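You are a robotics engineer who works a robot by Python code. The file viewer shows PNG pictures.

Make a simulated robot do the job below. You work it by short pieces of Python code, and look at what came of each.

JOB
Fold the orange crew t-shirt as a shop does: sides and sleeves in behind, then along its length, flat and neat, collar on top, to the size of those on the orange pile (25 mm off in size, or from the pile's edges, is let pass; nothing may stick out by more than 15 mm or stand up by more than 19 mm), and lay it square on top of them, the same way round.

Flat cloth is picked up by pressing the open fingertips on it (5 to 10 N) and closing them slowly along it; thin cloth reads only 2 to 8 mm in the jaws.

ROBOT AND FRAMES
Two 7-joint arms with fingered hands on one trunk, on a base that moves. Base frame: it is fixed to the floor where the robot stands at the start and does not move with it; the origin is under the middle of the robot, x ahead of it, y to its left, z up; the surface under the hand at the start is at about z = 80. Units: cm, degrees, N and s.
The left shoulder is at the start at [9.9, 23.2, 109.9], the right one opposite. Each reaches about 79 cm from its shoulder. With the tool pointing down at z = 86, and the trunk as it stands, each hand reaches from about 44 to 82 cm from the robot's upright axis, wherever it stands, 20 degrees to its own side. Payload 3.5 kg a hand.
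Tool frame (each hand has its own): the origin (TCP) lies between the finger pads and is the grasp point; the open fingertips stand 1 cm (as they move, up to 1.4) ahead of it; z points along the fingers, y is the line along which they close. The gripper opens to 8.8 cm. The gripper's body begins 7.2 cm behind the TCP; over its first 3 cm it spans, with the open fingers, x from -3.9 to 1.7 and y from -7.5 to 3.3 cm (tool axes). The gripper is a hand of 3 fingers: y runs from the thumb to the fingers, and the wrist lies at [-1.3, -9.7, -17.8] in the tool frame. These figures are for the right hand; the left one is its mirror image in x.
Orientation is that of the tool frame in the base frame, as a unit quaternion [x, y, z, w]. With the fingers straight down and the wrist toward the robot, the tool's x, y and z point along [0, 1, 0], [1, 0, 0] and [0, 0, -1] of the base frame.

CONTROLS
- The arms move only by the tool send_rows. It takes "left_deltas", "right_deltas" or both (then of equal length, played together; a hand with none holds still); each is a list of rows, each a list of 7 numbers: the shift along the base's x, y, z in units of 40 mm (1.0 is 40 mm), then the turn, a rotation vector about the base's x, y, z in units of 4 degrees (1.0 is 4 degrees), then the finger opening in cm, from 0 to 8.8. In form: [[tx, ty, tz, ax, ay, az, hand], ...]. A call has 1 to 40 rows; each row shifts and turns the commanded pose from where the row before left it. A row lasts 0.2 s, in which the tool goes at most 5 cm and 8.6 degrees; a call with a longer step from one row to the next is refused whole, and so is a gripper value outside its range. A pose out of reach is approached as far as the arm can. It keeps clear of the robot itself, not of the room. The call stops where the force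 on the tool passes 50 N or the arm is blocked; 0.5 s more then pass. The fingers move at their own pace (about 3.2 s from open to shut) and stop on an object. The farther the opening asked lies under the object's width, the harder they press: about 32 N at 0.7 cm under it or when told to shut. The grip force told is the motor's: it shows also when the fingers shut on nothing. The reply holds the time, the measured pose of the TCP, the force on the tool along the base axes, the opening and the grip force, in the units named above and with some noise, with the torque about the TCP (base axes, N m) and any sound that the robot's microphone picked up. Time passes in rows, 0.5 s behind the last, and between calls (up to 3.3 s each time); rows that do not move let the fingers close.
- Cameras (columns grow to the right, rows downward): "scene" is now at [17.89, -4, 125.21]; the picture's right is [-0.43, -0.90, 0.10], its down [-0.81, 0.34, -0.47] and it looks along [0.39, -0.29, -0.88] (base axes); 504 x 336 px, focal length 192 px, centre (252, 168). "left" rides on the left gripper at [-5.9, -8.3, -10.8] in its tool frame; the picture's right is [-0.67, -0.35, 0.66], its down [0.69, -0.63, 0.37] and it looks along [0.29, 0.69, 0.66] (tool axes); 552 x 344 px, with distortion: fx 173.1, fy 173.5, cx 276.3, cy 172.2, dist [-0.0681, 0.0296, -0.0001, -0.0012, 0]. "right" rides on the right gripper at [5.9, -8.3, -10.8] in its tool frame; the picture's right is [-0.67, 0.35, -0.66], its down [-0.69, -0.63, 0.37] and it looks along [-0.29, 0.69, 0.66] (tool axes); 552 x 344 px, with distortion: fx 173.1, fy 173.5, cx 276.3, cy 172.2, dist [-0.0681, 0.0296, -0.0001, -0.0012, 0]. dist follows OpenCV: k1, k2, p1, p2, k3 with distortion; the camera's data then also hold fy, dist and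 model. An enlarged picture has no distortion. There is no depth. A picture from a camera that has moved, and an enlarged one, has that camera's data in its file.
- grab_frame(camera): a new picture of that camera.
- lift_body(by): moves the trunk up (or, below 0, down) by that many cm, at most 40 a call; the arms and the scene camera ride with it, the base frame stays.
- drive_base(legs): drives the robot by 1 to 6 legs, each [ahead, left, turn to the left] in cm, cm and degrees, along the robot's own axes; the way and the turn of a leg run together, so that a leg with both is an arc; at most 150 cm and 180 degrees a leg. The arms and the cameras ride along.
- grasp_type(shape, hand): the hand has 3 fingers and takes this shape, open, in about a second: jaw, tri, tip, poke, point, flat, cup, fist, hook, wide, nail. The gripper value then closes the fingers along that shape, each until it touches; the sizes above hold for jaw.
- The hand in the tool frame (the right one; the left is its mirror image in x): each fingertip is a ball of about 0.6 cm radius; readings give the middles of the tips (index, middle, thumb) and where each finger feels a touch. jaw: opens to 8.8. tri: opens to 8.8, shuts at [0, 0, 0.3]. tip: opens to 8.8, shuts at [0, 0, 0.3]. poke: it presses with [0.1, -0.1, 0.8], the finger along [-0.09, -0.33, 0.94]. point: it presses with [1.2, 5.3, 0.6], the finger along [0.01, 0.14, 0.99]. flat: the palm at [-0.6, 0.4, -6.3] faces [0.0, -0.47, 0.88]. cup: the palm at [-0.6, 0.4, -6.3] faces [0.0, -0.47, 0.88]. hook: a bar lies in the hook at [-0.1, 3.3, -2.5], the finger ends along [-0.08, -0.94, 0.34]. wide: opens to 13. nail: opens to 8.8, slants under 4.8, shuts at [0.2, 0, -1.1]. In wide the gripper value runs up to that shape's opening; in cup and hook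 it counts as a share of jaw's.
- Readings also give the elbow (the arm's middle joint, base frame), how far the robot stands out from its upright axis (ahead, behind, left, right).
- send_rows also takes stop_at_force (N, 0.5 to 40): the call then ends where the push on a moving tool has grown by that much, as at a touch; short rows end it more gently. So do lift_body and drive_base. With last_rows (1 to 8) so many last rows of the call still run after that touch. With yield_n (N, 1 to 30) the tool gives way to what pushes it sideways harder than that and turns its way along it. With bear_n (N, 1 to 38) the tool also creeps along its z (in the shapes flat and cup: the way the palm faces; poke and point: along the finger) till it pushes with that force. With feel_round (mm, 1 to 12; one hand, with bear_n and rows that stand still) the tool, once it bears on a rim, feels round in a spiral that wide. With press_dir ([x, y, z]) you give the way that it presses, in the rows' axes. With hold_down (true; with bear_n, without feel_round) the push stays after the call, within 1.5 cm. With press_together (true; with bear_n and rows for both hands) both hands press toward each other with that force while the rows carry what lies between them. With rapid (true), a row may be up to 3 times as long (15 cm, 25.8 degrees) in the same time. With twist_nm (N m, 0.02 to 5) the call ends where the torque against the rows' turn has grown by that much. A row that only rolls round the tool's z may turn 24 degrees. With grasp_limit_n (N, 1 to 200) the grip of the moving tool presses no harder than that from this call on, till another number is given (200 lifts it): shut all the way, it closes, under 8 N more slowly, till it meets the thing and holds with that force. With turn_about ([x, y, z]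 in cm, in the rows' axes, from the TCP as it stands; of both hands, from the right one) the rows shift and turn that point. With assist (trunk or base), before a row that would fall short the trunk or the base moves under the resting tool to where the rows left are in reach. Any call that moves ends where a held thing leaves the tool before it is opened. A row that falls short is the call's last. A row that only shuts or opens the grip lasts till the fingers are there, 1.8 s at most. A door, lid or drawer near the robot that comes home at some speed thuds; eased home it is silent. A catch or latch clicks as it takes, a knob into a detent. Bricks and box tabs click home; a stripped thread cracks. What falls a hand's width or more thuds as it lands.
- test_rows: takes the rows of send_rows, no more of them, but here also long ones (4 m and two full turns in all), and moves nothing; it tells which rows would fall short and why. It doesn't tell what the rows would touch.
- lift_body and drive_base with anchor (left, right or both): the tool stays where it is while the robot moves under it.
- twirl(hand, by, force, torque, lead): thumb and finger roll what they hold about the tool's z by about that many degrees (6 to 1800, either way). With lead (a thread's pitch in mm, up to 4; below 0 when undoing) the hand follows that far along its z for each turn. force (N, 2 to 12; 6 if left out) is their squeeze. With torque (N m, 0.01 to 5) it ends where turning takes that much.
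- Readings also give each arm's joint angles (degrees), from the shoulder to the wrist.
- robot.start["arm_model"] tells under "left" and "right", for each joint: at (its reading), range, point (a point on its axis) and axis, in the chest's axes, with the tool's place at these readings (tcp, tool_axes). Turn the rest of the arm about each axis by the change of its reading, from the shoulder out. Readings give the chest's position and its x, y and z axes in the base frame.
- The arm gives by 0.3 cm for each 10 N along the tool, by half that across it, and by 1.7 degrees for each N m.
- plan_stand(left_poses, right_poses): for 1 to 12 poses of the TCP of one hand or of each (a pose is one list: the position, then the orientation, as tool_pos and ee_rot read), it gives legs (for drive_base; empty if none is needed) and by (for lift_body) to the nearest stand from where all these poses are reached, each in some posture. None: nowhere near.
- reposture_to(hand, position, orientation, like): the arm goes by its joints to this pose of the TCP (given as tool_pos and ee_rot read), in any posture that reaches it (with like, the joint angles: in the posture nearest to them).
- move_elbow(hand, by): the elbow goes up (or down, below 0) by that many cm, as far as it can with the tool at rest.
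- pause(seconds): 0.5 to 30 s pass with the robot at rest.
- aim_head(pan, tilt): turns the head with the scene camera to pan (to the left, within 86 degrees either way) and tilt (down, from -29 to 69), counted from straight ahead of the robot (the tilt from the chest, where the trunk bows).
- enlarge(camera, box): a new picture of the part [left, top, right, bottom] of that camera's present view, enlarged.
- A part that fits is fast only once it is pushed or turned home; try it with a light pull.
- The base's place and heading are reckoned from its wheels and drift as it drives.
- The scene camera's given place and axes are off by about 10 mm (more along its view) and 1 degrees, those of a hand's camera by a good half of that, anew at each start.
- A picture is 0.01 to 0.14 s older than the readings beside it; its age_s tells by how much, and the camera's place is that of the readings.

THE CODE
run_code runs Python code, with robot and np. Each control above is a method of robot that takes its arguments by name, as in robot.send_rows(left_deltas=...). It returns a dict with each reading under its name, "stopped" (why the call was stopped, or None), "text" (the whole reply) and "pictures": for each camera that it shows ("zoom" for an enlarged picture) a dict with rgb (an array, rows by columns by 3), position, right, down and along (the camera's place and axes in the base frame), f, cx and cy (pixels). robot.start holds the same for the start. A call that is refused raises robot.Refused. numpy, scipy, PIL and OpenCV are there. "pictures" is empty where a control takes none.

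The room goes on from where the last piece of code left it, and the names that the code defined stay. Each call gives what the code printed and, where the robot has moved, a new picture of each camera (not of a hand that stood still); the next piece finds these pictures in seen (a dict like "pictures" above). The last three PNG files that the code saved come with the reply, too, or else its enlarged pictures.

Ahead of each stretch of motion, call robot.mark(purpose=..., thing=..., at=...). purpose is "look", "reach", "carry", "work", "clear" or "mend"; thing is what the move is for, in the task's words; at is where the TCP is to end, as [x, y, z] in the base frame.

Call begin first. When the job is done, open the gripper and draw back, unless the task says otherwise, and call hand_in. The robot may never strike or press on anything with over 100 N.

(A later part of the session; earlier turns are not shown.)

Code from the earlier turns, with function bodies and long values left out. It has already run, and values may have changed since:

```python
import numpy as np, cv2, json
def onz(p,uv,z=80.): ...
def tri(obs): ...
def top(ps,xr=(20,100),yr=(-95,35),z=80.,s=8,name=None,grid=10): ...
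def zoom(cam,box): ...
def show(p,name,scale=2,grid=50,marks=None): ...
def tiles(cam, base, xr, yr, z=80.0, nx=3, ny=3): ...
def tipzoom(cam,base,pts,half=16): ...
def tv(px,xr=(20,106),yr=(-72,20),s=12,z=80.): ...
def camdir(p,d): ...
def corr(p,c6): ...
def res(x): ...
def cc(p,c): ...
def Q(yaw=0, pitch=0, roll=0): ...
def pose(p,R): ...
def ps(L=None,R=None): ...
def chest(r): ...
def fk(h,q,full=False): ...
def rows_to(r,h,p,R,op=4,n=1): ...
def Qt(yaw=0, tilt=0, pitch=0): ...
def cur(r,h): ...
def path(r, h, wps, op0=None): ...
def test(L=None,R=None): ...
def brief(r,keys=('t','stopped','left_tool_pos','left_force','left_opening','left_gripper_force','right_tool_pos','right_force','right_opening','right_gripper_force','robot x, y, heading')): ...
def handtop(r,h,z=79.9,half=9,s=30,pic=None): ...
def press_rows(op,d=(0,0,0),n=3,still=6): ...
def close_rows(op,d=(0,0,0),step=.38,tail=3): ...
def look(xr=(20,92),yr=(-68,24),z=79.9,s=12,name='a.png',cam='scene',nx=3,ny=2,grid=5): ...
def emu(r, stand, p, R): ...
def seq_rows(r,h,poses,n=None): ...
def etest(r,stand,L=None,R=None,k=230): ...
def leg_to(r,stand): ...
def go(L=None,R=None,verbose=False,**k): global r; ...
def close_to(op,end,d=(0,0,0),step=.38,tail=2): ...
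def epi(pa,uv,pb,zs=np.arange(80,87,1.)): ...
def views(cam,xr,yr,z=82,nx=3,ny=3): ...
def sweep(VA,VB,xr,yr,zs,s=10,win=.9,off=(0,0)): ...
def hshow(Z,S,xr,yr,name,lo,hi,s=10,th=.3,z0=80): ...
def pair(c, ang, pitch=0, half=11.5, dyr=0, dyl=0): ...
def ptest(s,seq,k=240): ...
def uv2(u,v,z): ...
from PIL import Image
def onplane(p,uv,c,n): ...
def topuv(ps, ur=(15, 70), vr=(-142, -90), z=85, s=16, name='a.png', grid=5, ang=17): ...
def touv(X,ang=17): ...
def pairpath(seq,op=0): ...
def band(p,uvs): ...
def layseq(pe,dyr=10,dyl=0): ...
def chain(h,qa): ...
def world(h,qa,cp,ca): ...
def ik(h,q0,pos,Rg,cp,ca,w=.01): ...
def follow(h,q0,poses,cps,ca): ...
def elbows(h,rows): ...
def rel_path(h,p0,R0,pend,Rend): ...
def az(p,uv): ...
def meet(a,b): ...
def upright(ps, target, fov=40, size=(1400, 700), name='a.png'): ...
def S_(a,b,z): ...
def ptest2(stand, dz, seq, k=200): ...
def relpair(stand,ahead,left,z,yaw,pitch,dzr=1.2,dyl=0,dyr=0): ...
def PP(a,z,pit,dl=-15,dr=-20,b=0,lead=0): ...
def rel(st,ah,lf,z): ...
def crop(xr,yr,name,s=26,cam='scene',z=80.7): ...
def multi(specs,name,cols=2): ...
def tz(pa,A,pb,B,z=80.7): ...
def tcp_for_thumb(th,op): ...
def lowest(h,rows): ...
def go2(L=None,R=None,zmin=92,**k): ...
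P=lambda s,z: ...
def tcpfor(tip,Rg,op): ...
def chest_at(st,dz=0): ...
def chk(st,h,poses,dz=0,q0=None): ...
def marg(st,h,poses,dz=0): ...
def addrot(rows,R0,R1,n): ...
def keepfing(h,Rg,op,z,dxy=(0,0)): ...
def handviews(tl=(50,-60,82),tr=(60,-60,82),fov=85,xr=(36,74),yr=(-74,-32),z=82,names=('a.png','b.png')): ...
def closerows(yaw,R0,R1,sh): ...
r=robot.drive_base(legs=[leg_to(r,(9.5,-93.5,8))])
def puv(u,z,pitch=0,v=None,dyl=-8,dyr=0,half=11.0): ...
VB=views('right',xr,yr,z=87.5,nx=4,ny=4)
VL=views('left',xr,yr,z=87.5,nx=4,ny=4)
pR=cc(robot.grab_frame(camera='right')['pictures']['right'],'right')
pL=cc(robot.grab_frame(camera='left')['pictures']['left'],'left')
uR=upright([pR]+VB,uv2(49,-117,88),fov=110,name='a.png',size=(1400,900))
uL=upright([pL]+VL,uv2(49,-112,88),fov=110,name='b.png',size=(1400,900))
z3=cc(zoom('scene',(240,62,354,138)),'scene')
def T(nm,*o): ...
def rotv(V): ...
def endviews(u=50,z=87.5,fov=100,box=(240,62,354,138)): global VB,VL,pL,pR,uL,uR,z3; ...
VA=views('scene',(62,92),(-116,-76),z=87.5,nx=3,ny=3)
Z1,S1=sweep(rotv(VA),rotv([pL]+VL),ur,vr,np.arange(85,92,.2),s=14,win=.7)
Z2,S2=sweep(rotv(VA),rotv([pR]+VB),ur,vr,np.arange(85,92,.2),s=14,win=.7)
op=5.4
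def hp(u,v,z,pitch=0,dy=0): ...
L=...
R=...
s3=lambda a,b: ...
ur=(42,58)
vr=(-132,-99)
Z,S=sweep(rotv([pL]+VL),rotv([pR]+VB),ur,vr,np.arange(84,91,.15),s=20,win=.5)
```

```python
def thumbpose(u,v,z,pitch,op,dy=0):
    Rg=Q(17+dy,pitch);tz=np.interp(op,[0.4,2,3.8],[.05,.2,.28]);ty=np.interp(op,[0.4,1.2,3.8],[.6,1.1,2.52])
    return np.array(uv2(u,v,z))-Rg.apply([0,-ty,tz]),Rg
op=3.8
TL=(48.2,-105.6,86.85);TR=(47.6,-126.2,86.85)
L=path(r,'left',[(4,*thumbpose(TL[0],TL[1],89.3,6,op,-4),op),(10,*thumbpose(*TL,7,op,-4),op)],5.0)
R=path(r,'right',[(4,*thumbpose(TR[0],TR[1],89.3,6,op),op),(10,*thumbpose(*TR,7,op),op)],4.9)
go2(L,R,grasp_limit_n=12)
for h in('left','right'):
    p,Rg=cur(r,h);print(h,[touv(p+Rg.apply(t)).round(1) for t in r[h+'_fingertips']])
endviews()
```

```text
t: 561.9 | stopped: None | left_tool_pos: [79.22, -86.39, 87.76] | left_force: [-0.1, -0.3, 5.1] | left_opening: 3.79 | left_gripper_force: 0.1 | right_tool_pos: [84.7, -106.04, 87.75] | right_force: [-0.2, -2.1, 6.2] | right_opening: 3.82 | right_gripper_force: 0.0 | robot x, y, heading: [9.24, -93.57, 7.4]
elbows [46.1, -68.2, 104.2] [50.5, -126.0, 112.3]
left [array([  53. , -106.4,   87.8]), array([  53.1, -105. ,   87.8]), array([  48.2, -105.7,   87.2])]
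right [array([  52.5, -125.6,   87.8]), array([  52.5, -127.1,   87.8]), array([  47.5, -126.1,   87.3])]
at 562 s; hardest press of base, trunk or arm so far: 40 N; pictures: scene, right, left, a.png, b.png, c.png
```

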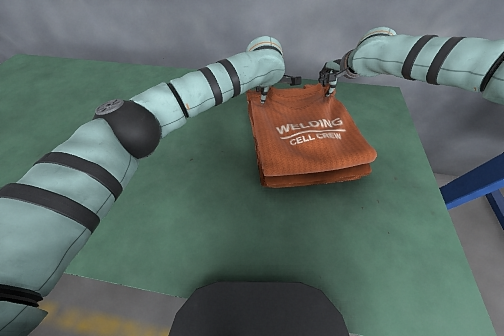

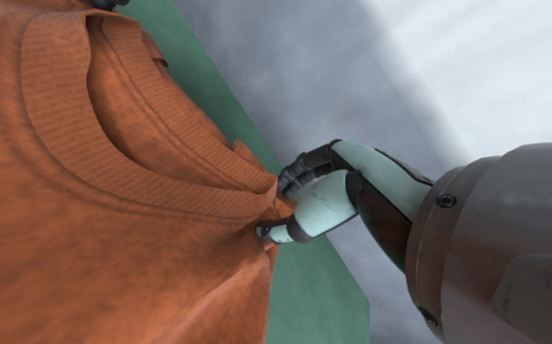

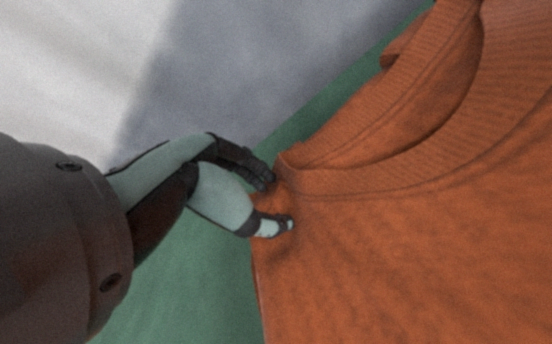

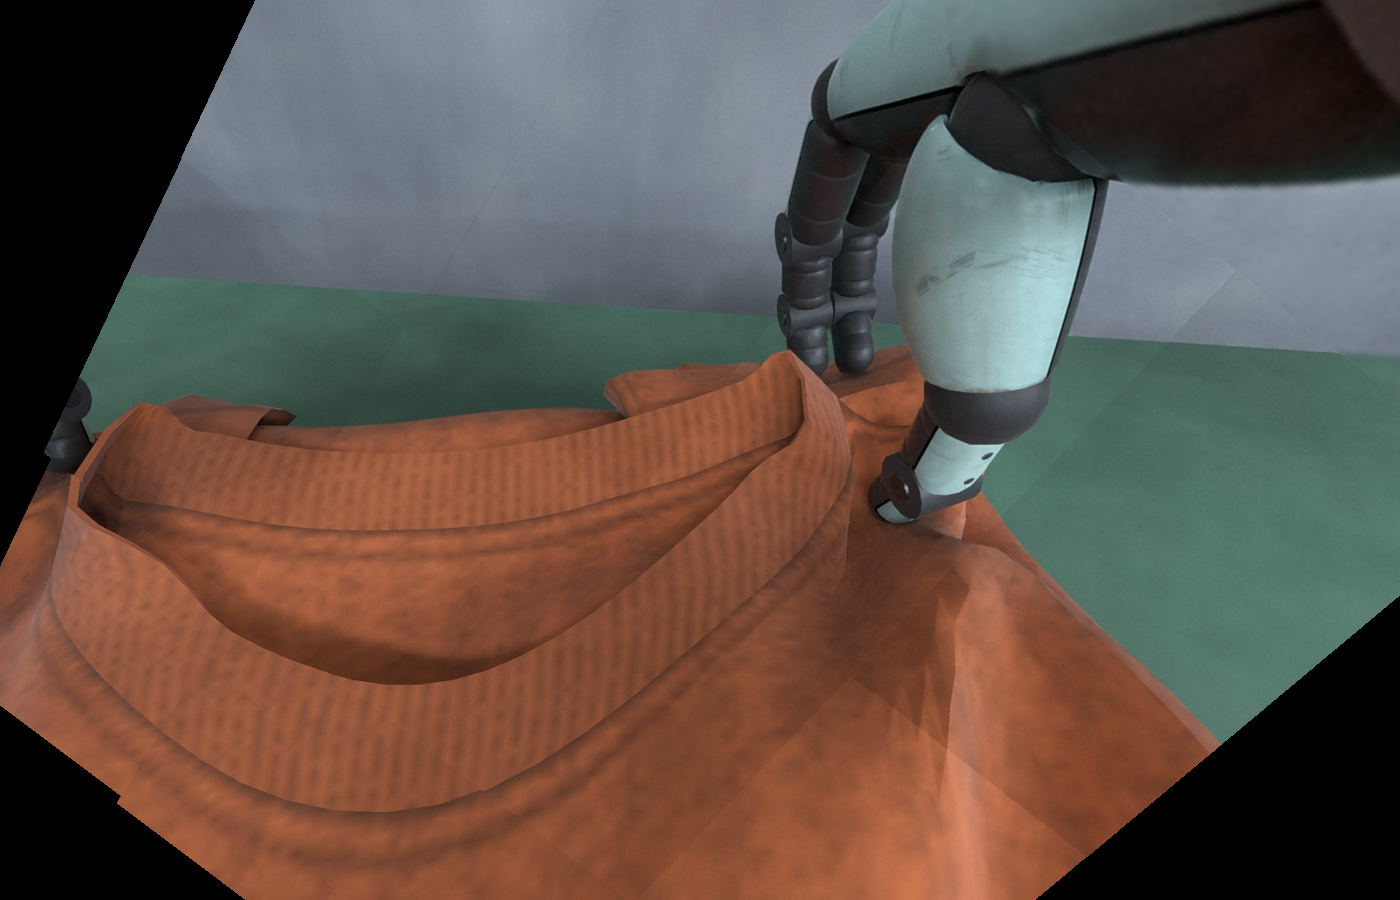

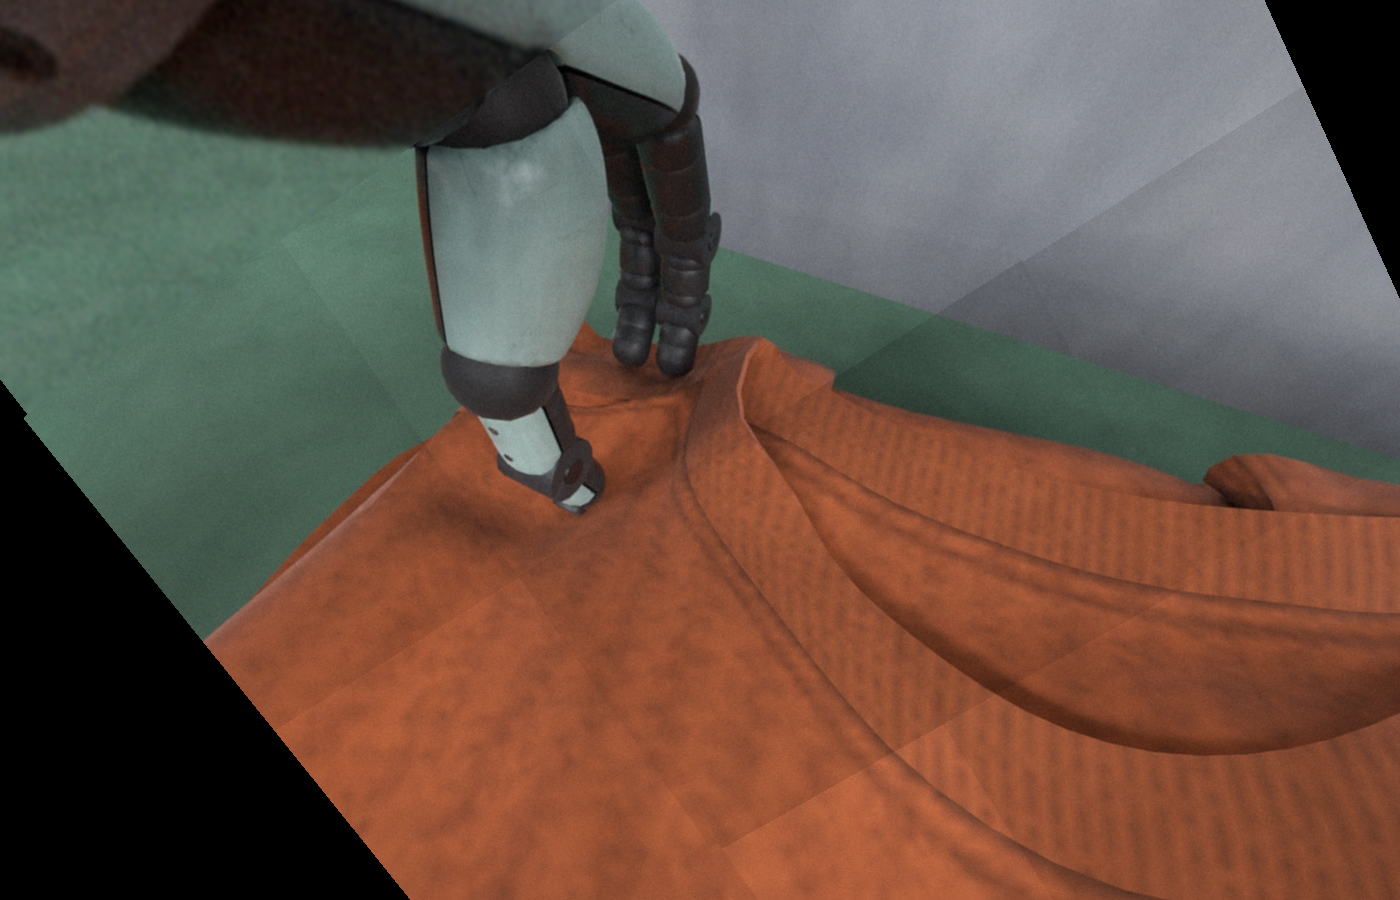

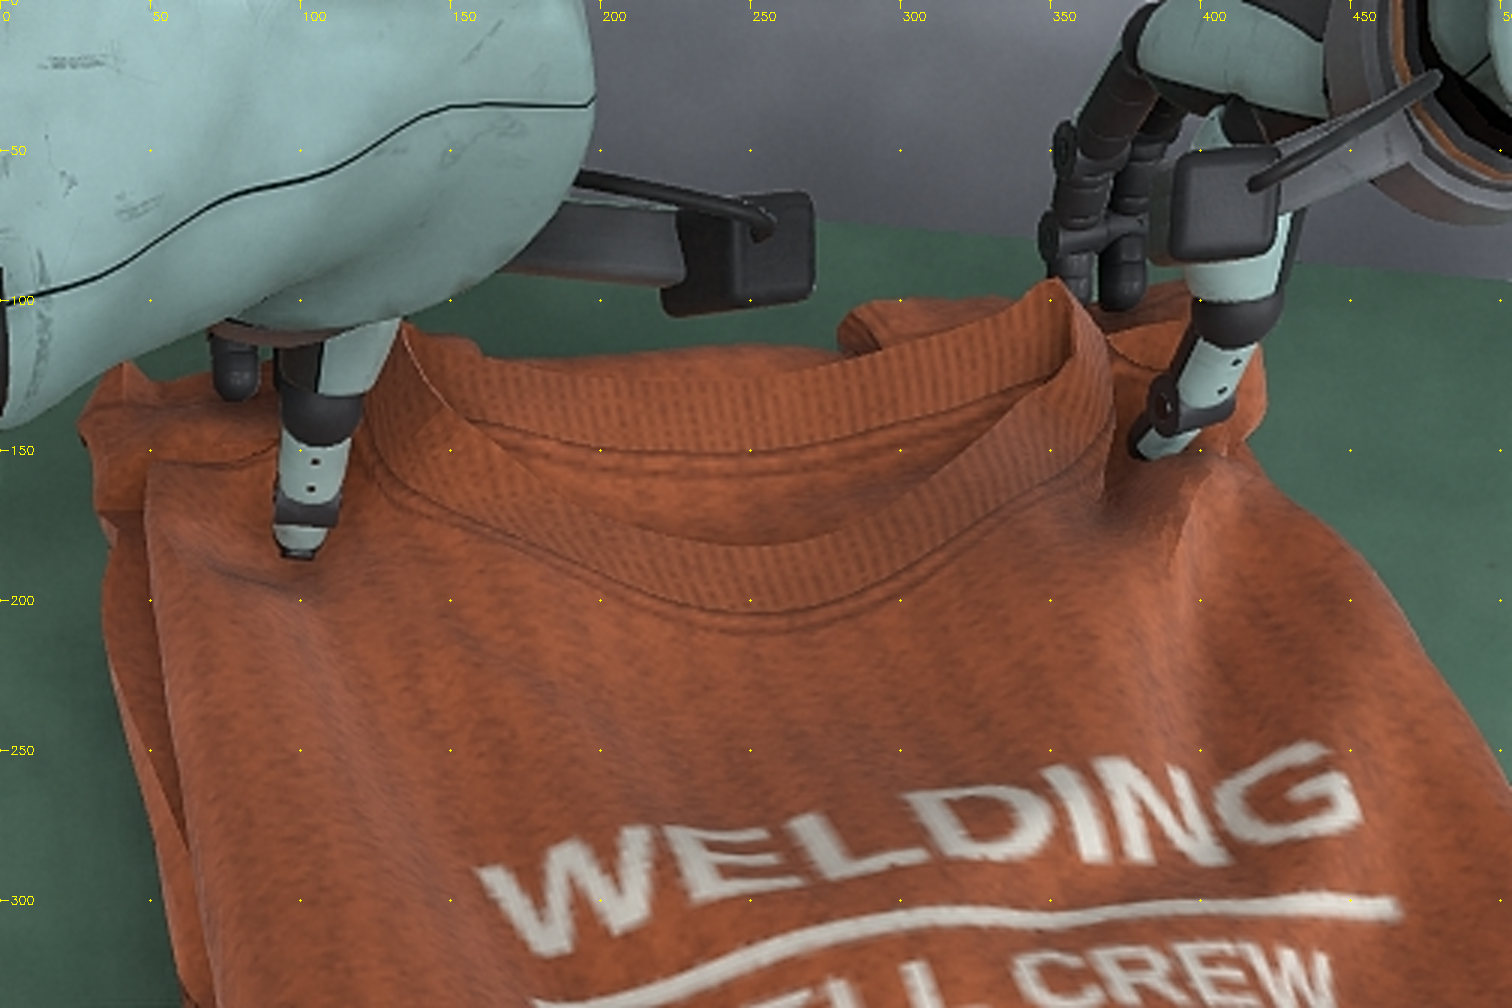

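```python
for z in(86.5,87,87.5,88):
    print(z,'L',touv(onz(uL,(572,405),z)).round(1),touv(onz(uL,(640,402),z)).round(1),'scene',touv(onz(z3,(240/3,461/3),z)).round(1),touv(onz(z3,(275/3,445/3),z)).round(1),
      'R',touv(onz(uR,(843,404),z)).round(1),touv(onz(uR,(885,425),z)).round(1),'scene',touv(onz(z3,(1110/3,336/3),z)).round(1),touv(onz(z3,(1158/3,367/3),z)).round(1))
z=zoom('left',(225,150,325,240));Image.fromarray(z['rgb']).resize((1242,774),Image.BICUBIC).save('a.png')
z=zoom('right',(230,150,330,240));Image.fromarray(z['rgb']).resize((1242,774),Image.BICUBIC).save('b.png')
```

```text
86.5 L [  51.7 -103.6   86.5] [  52.4 -105.4   86.5] scene [  51.5 -105.    86.5] [  51.9 -105.9   86.5] R [  52.  -126.8   86.5] [  50.9 -127.6   86.5] scene [  52.4 -127.3   86.5] [  51.  -128.    86.5]
87 L [  51.2 -103.9   87. ] [  51.8 -105.7   87. ] scene [  50.8 -104.8   87. ] [  51.3 -105.8   87. ] R [  51.5 -126.5   87. ] [  50.4 -127.3   87. ] scene [  51.8 -126.9   87. ] [  50.4 -127.6   87. ]
87.5 L [  50.7 -104.3   87.5] [  51.3 -106.    87.5] scene [  50.2 -104.7   87.5] [  50.6 -105.6   87.5] R [  50.9 -126.2   87.5] [  49.9 -126.9   87.5] scene [  51.1 -126.5   87.5] [  49.8 -127.2   87.5]
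88 L [  50.1 -104.6   88. ] [  50.7 -106.2   88. ] scene [  49.5 -104.6   88. ] [  50.  -105.5   88. ] R [  50.4 -125.9   88. ] [  49.4 -126.6   88. ] scene [  50.5 -126.1   88. ] [  49.1 -126.7   88. ]
at 562 s; hardest press of base, trunk or arm so far: 40 N; pictures: a.png, b.png
```

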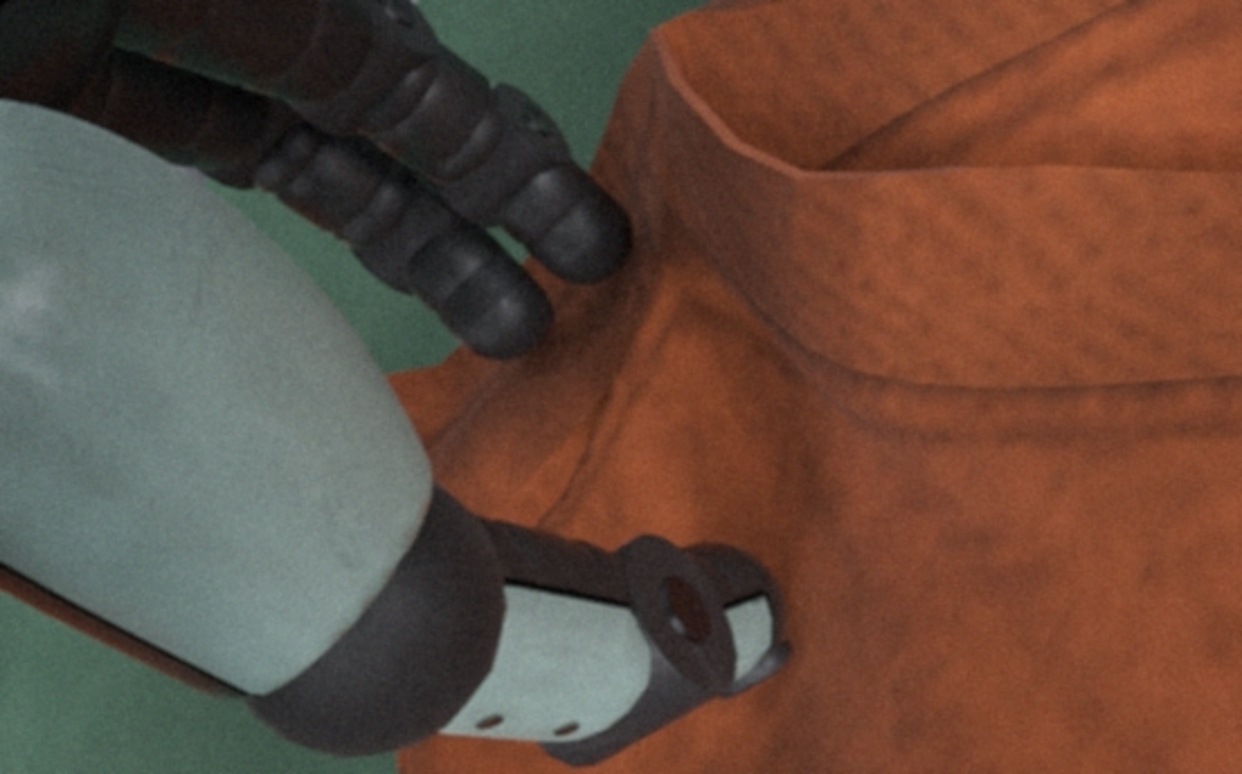

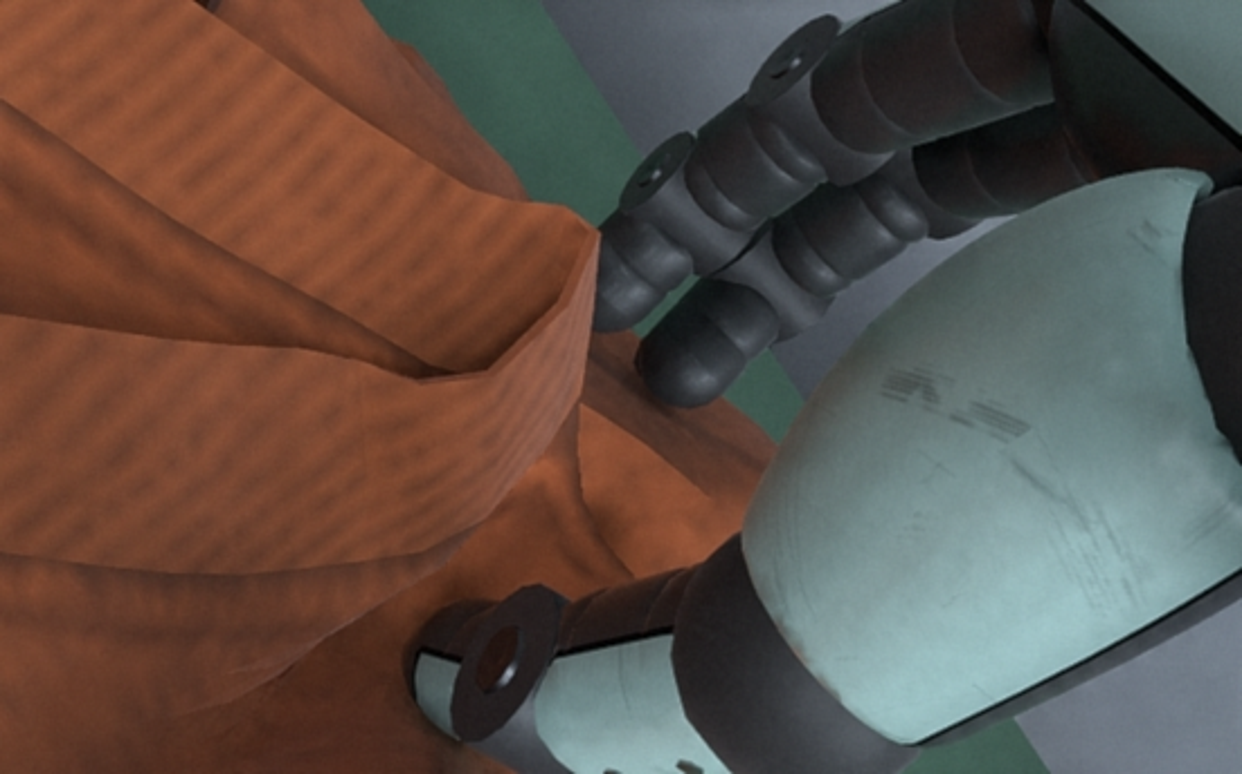

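```python
def sweeprows(h,Tm,dy0,dy1):
    ops=np.r_[3.8,3.8,np.linspace(3.55,0.55,13)]
    pit=np.interp(ops,[0.5,1,2,3,3.7],[20,15,7,3,3]);pit[0]=5
    wps=[(i+1,*thumbpose(*Tm,pit[i],ops[i],dy0+(dy1-dy0)*min(1,(i+1)/2)),float(ops[i])) for i in range(len(ops))]
    rows=path(r,h,wps,3.8)
    return rows+[[0,0,0,0,0,0,0.0]]*3
L=sweeprows('left',(48.2,-105.7,87.2),-4,-11);R=sweeprows('right',(47.5,-126.1,87.25),0,2)
print(np.round(np.array(L)[:,:3].sum(0)*4,2))
go2(L,R,grasp_limit_n=12)
for h in('left','right'):
    p,Rg=cur(r,h);print(h,[touv(p+Rg.apply(t)).round(1) for t in r[h+'_fingertips']])
endviews()
```

```text
[-1.59 -0.53 -0.27]
t: 566.5 | stopped: None | left_tool_pos: [77.71, -86.86, 87.31] | left_force: [2.4, -1.0, 2.9] | left_opening: 1.31 | left_gripper_force: 11.7 | right_tool_pos: [82.98, -106.52, 87.48] | right_force: [2.4, 0.7, 4.0] | right_opening: 0.94 | right_gripper_force: 12.2 | robot x, y, heading: [9.24, -93.57, 7.4]
elbows [45.3, -63.9, 101.9] [48.4, -130.8, 110.6]
left [array([  50. , -106.4,   87.4]), array([  50.3, -104.9,   87.5]), array([  48.6, -105.7,   87.2])]
right [array([  49.3, -125.6,   87.5]), array([  49.4, -127.1,   87.7]), array([  47.7, -126. ,   87.3])]
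at 567 s; hardest press of base, trunk or arm so far: 40 N; pictures: scene, right, left, a.png, b.png, c.png
```

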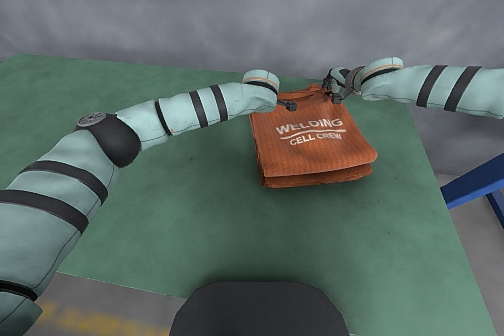

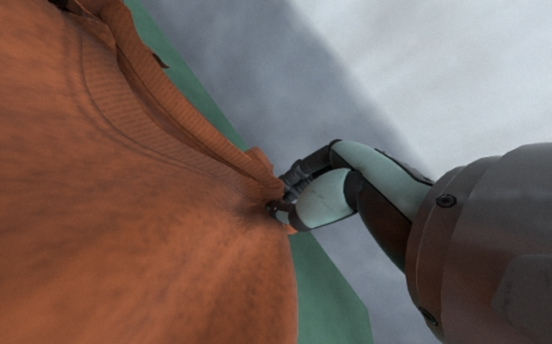

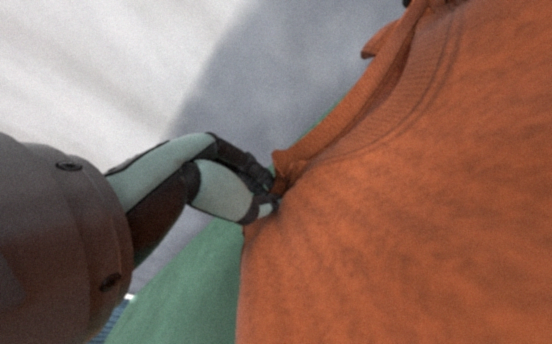

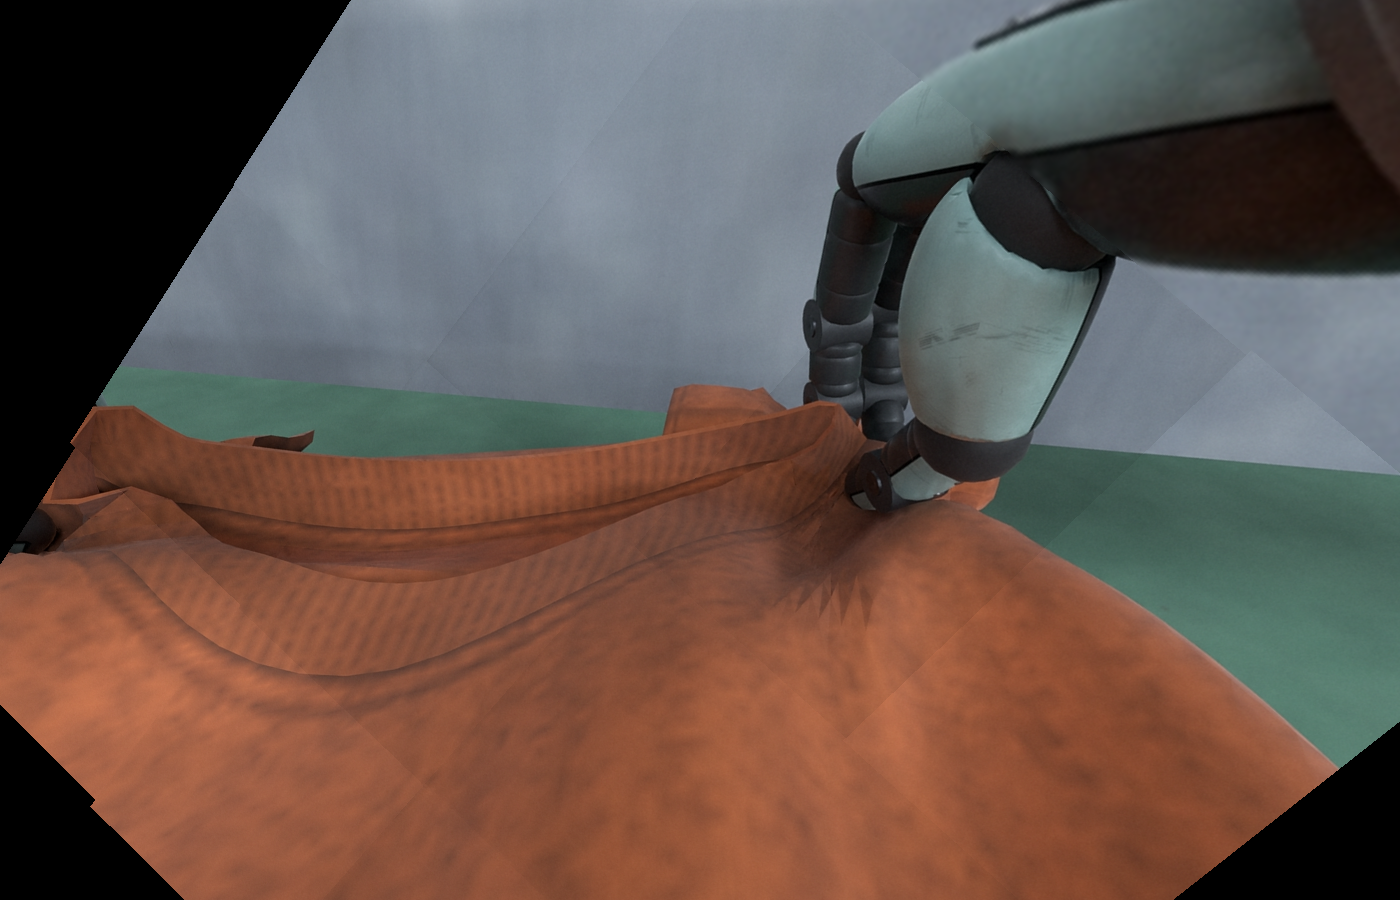

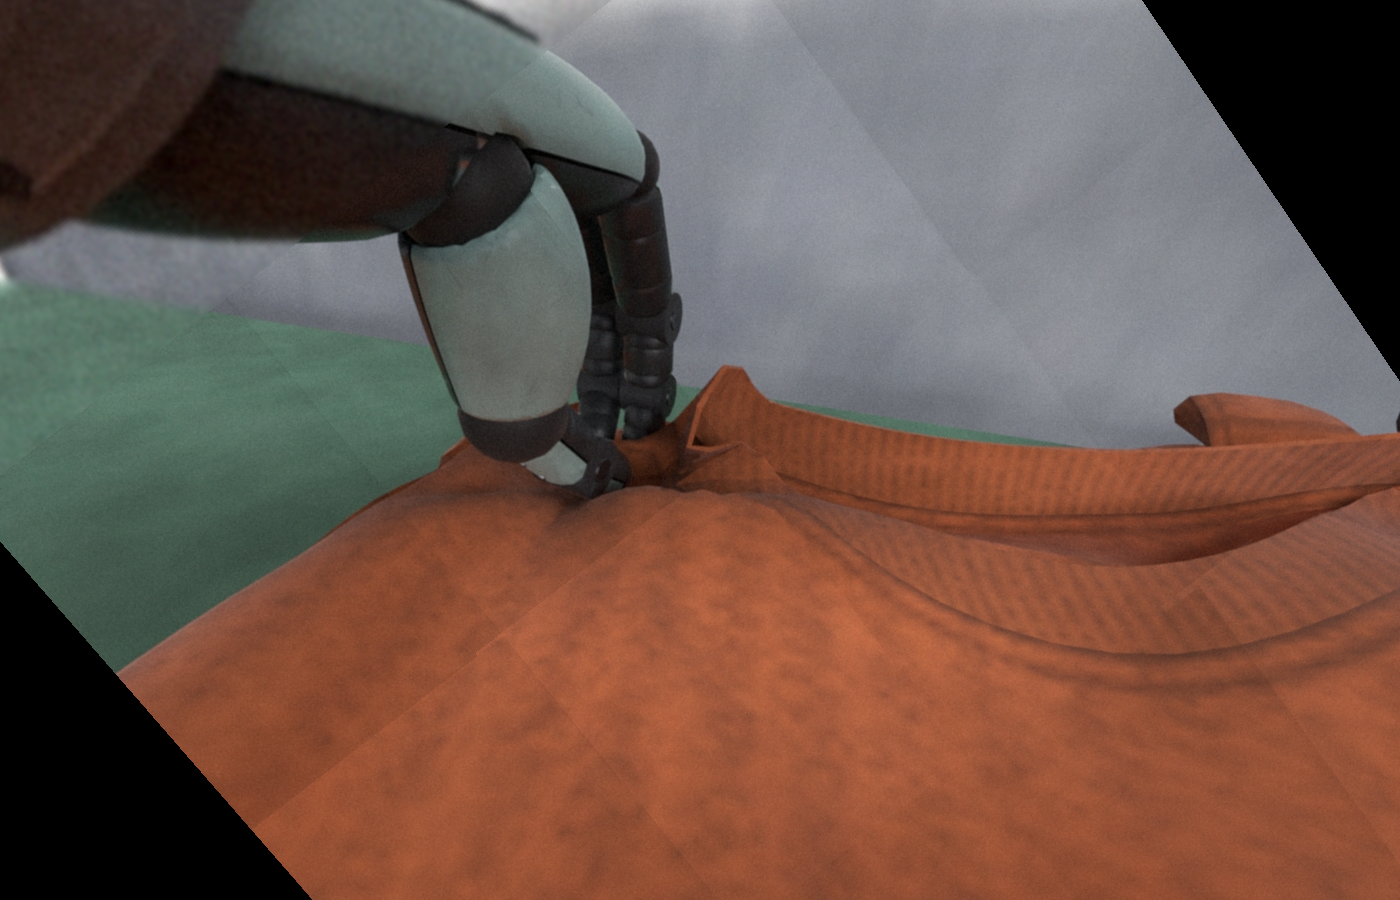

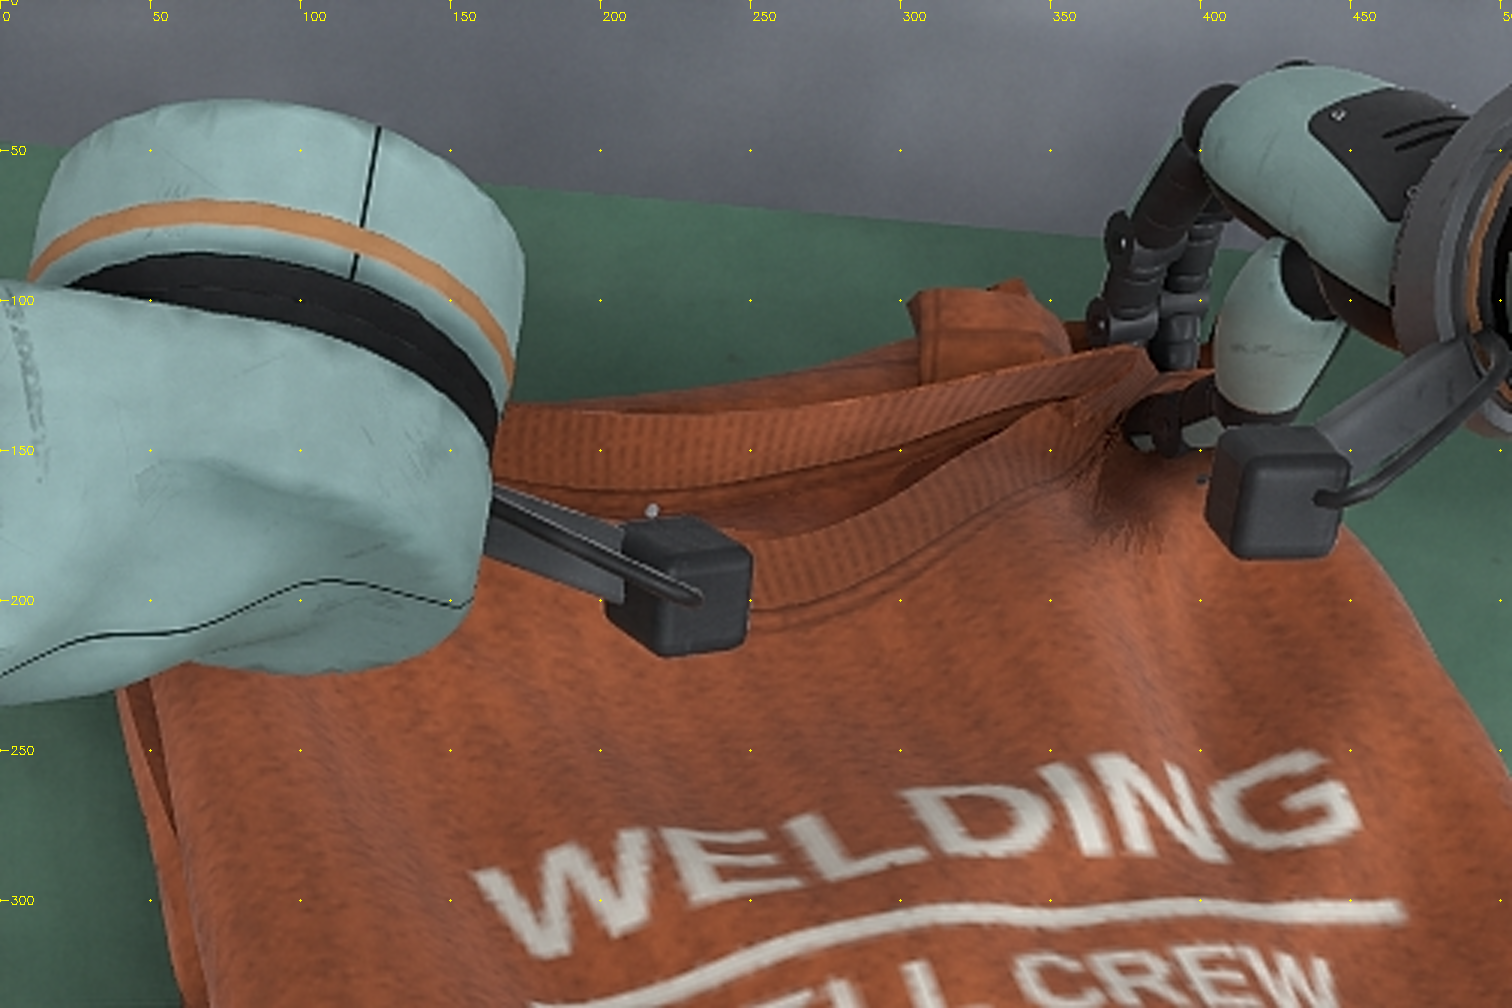

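```python
robot.mark(purpose='work',thing='collar half of the orange t-shirt',at=uv2(54,-126.1,89.5))
L=path(r,'left',[(8,*hp(49.4,-105.6,90.8,2,-9),0)],0);R=path(r,'right',[(8,*hp(48.7,-126.1,90.8,2,2),0)],0)
go2(L,R)
endviews(z=89)
```

```text
t: 568.7 | stopped: None | left_tool_pos: [78.18, -86.59, 90.72] | left_force: [-0.1, 0.2, -1.5] | left_opening: 0.96 | left_gripper_force: 11.7 | right_tool_pos: [83.49, -106.3, 90.63] | right_force: [0.2, -0.7, -2.5] | right_opening: 0.86 | right_gripper_force: 12.0 | robot x, y, heading: [9.24, -93.57, 7.4]
elbows [46.3, -67.3, 105.8] [50.1, -126.0, 115.2]
at 570 s; hardest press of base, trunk or arm so far: 40 N; pictures: scene, right, left, a.png, b.png, c.png
```

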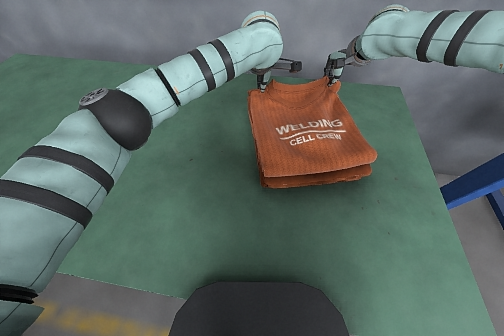

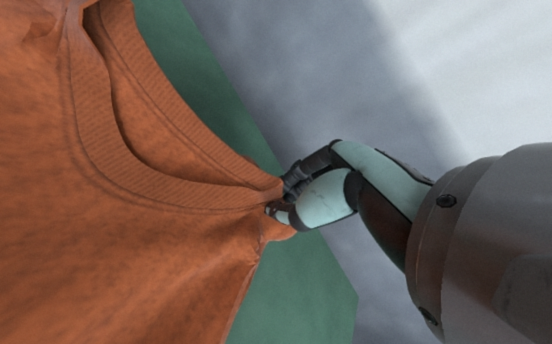

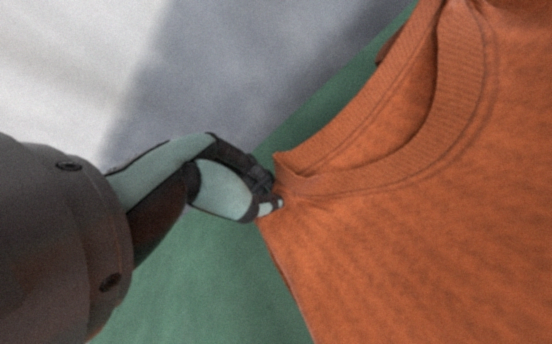

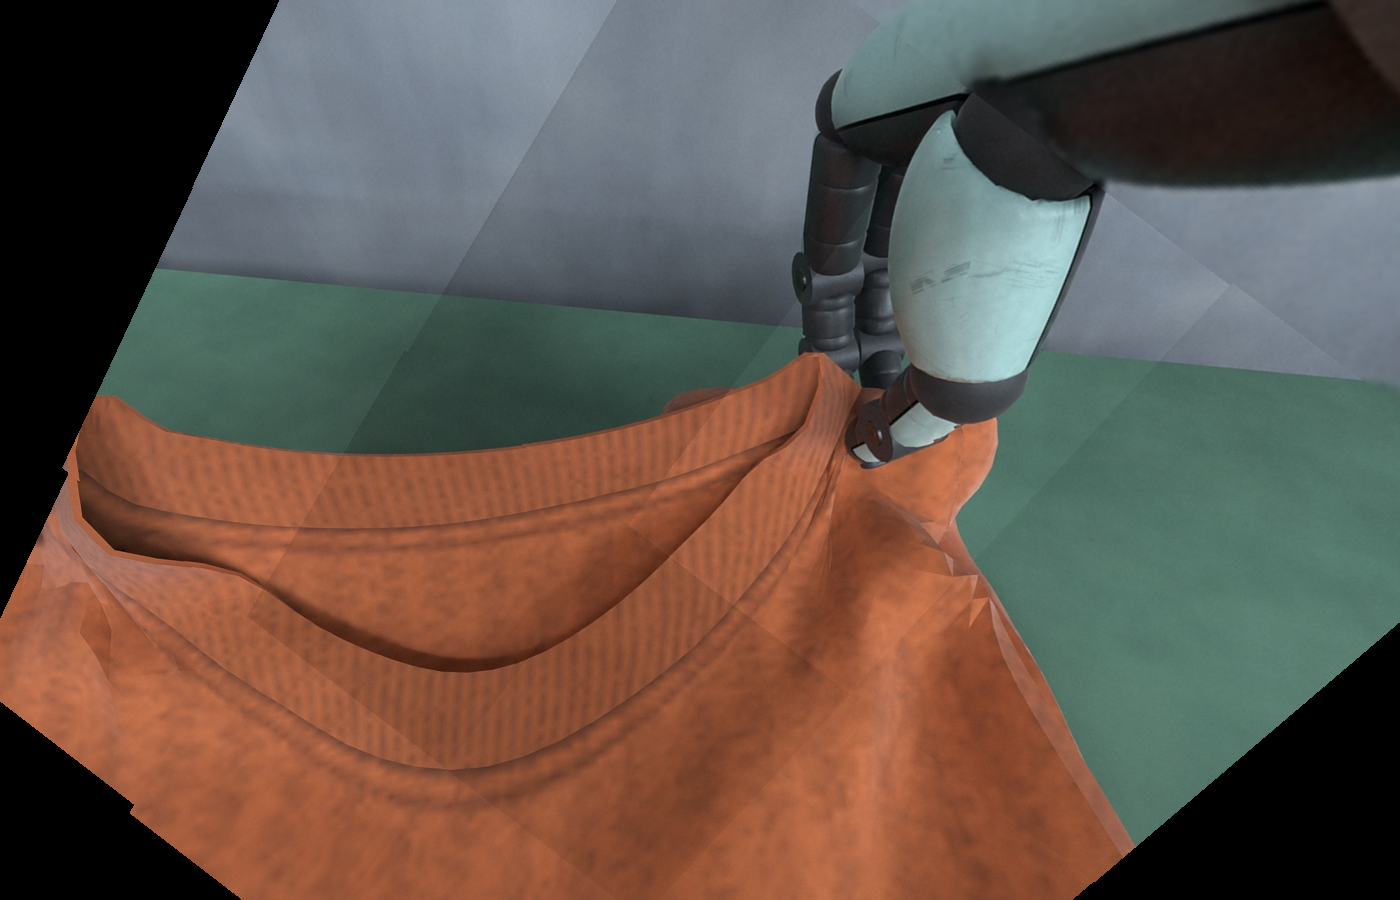

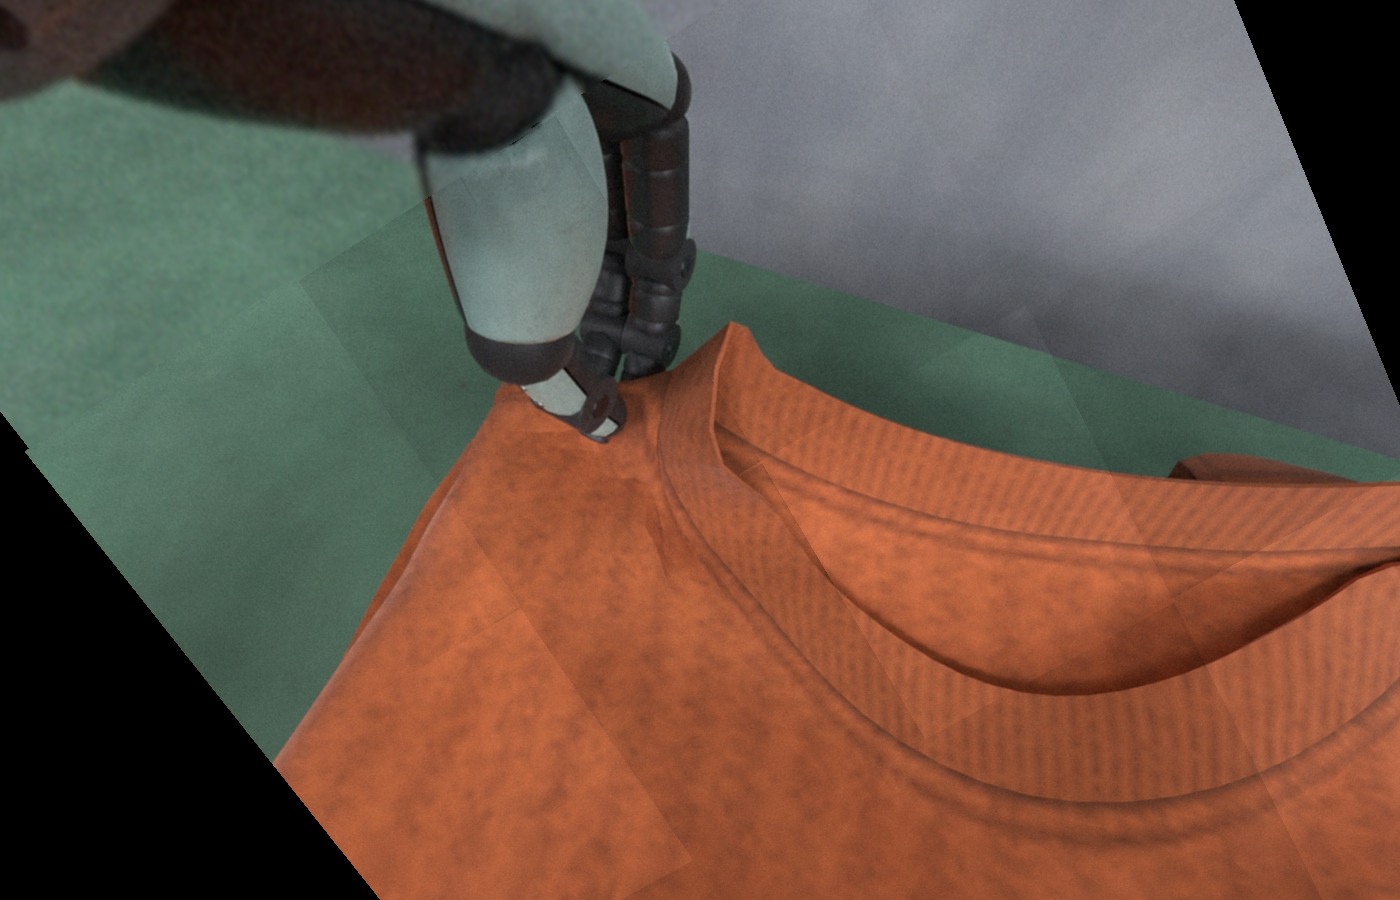

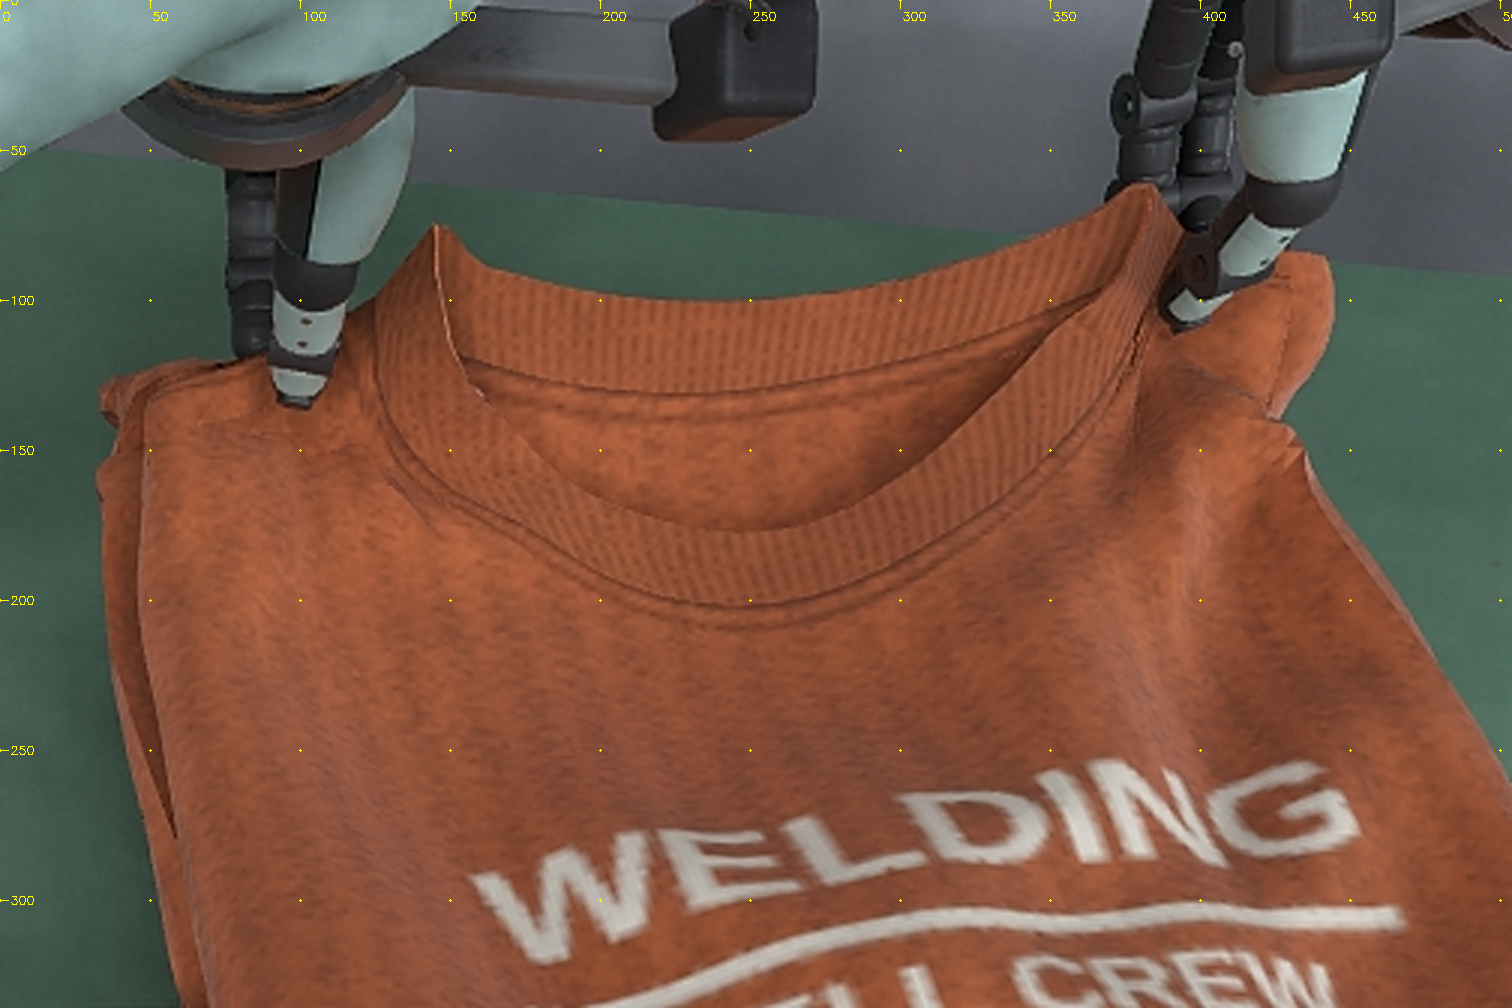

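```python
s3=lambda a,b:(z3,(a/3,b/3))
T('R hem corner',s3(1327,257),(uR,(994,420)))
T('R hem kink',s3(1283,420),(uR,(953,520)))
T('R flap end',(uL,(1185,462)),(uR,(672,398)))
T('L hem corner',s3(103,388),(uL,(500,388)))
T('L tip',s3(437,226),(uL,(730,324)))
T('R tip',s3(1150,185),(uR,(820,354)))
z=zoom('scene',(243,80,273,100));Image.fromarray(z['rgb']).resize((1260,840),Image.BICUBIC).save('a.png')
z=zoom('scene',(318,72,348,92));Image.fromarray(z['rgb']).resize((1260,840),Image.BICUBIC).save('b.png')
z=zoom('right',(235,170,335,260));Image.fromarray(z['rgb']).resize((1242,774),Image.BICUBIC).save('c.png')
```

```text
R hem corner [  47.5 -128.6   91.6] [0.09, 0.09]
R hem kink [  47.5 -129.2   87.4] [0.15, 0.15]
R flap end [  52.9 -121.6   88.3] [0.04, 0.04]
L hem corner [  51.1 -101.7   89.2] [0.0, 0.0]
L tip [  49.5 -108.8   93.6] [0.12, 0.12]
R tip [  48.5 -124.4   93.3] [0.06, 0.06]
at 570 s; hardest press of base, trunk or arm so far: 40 N; pictures: a.png, b.png, c.png
```

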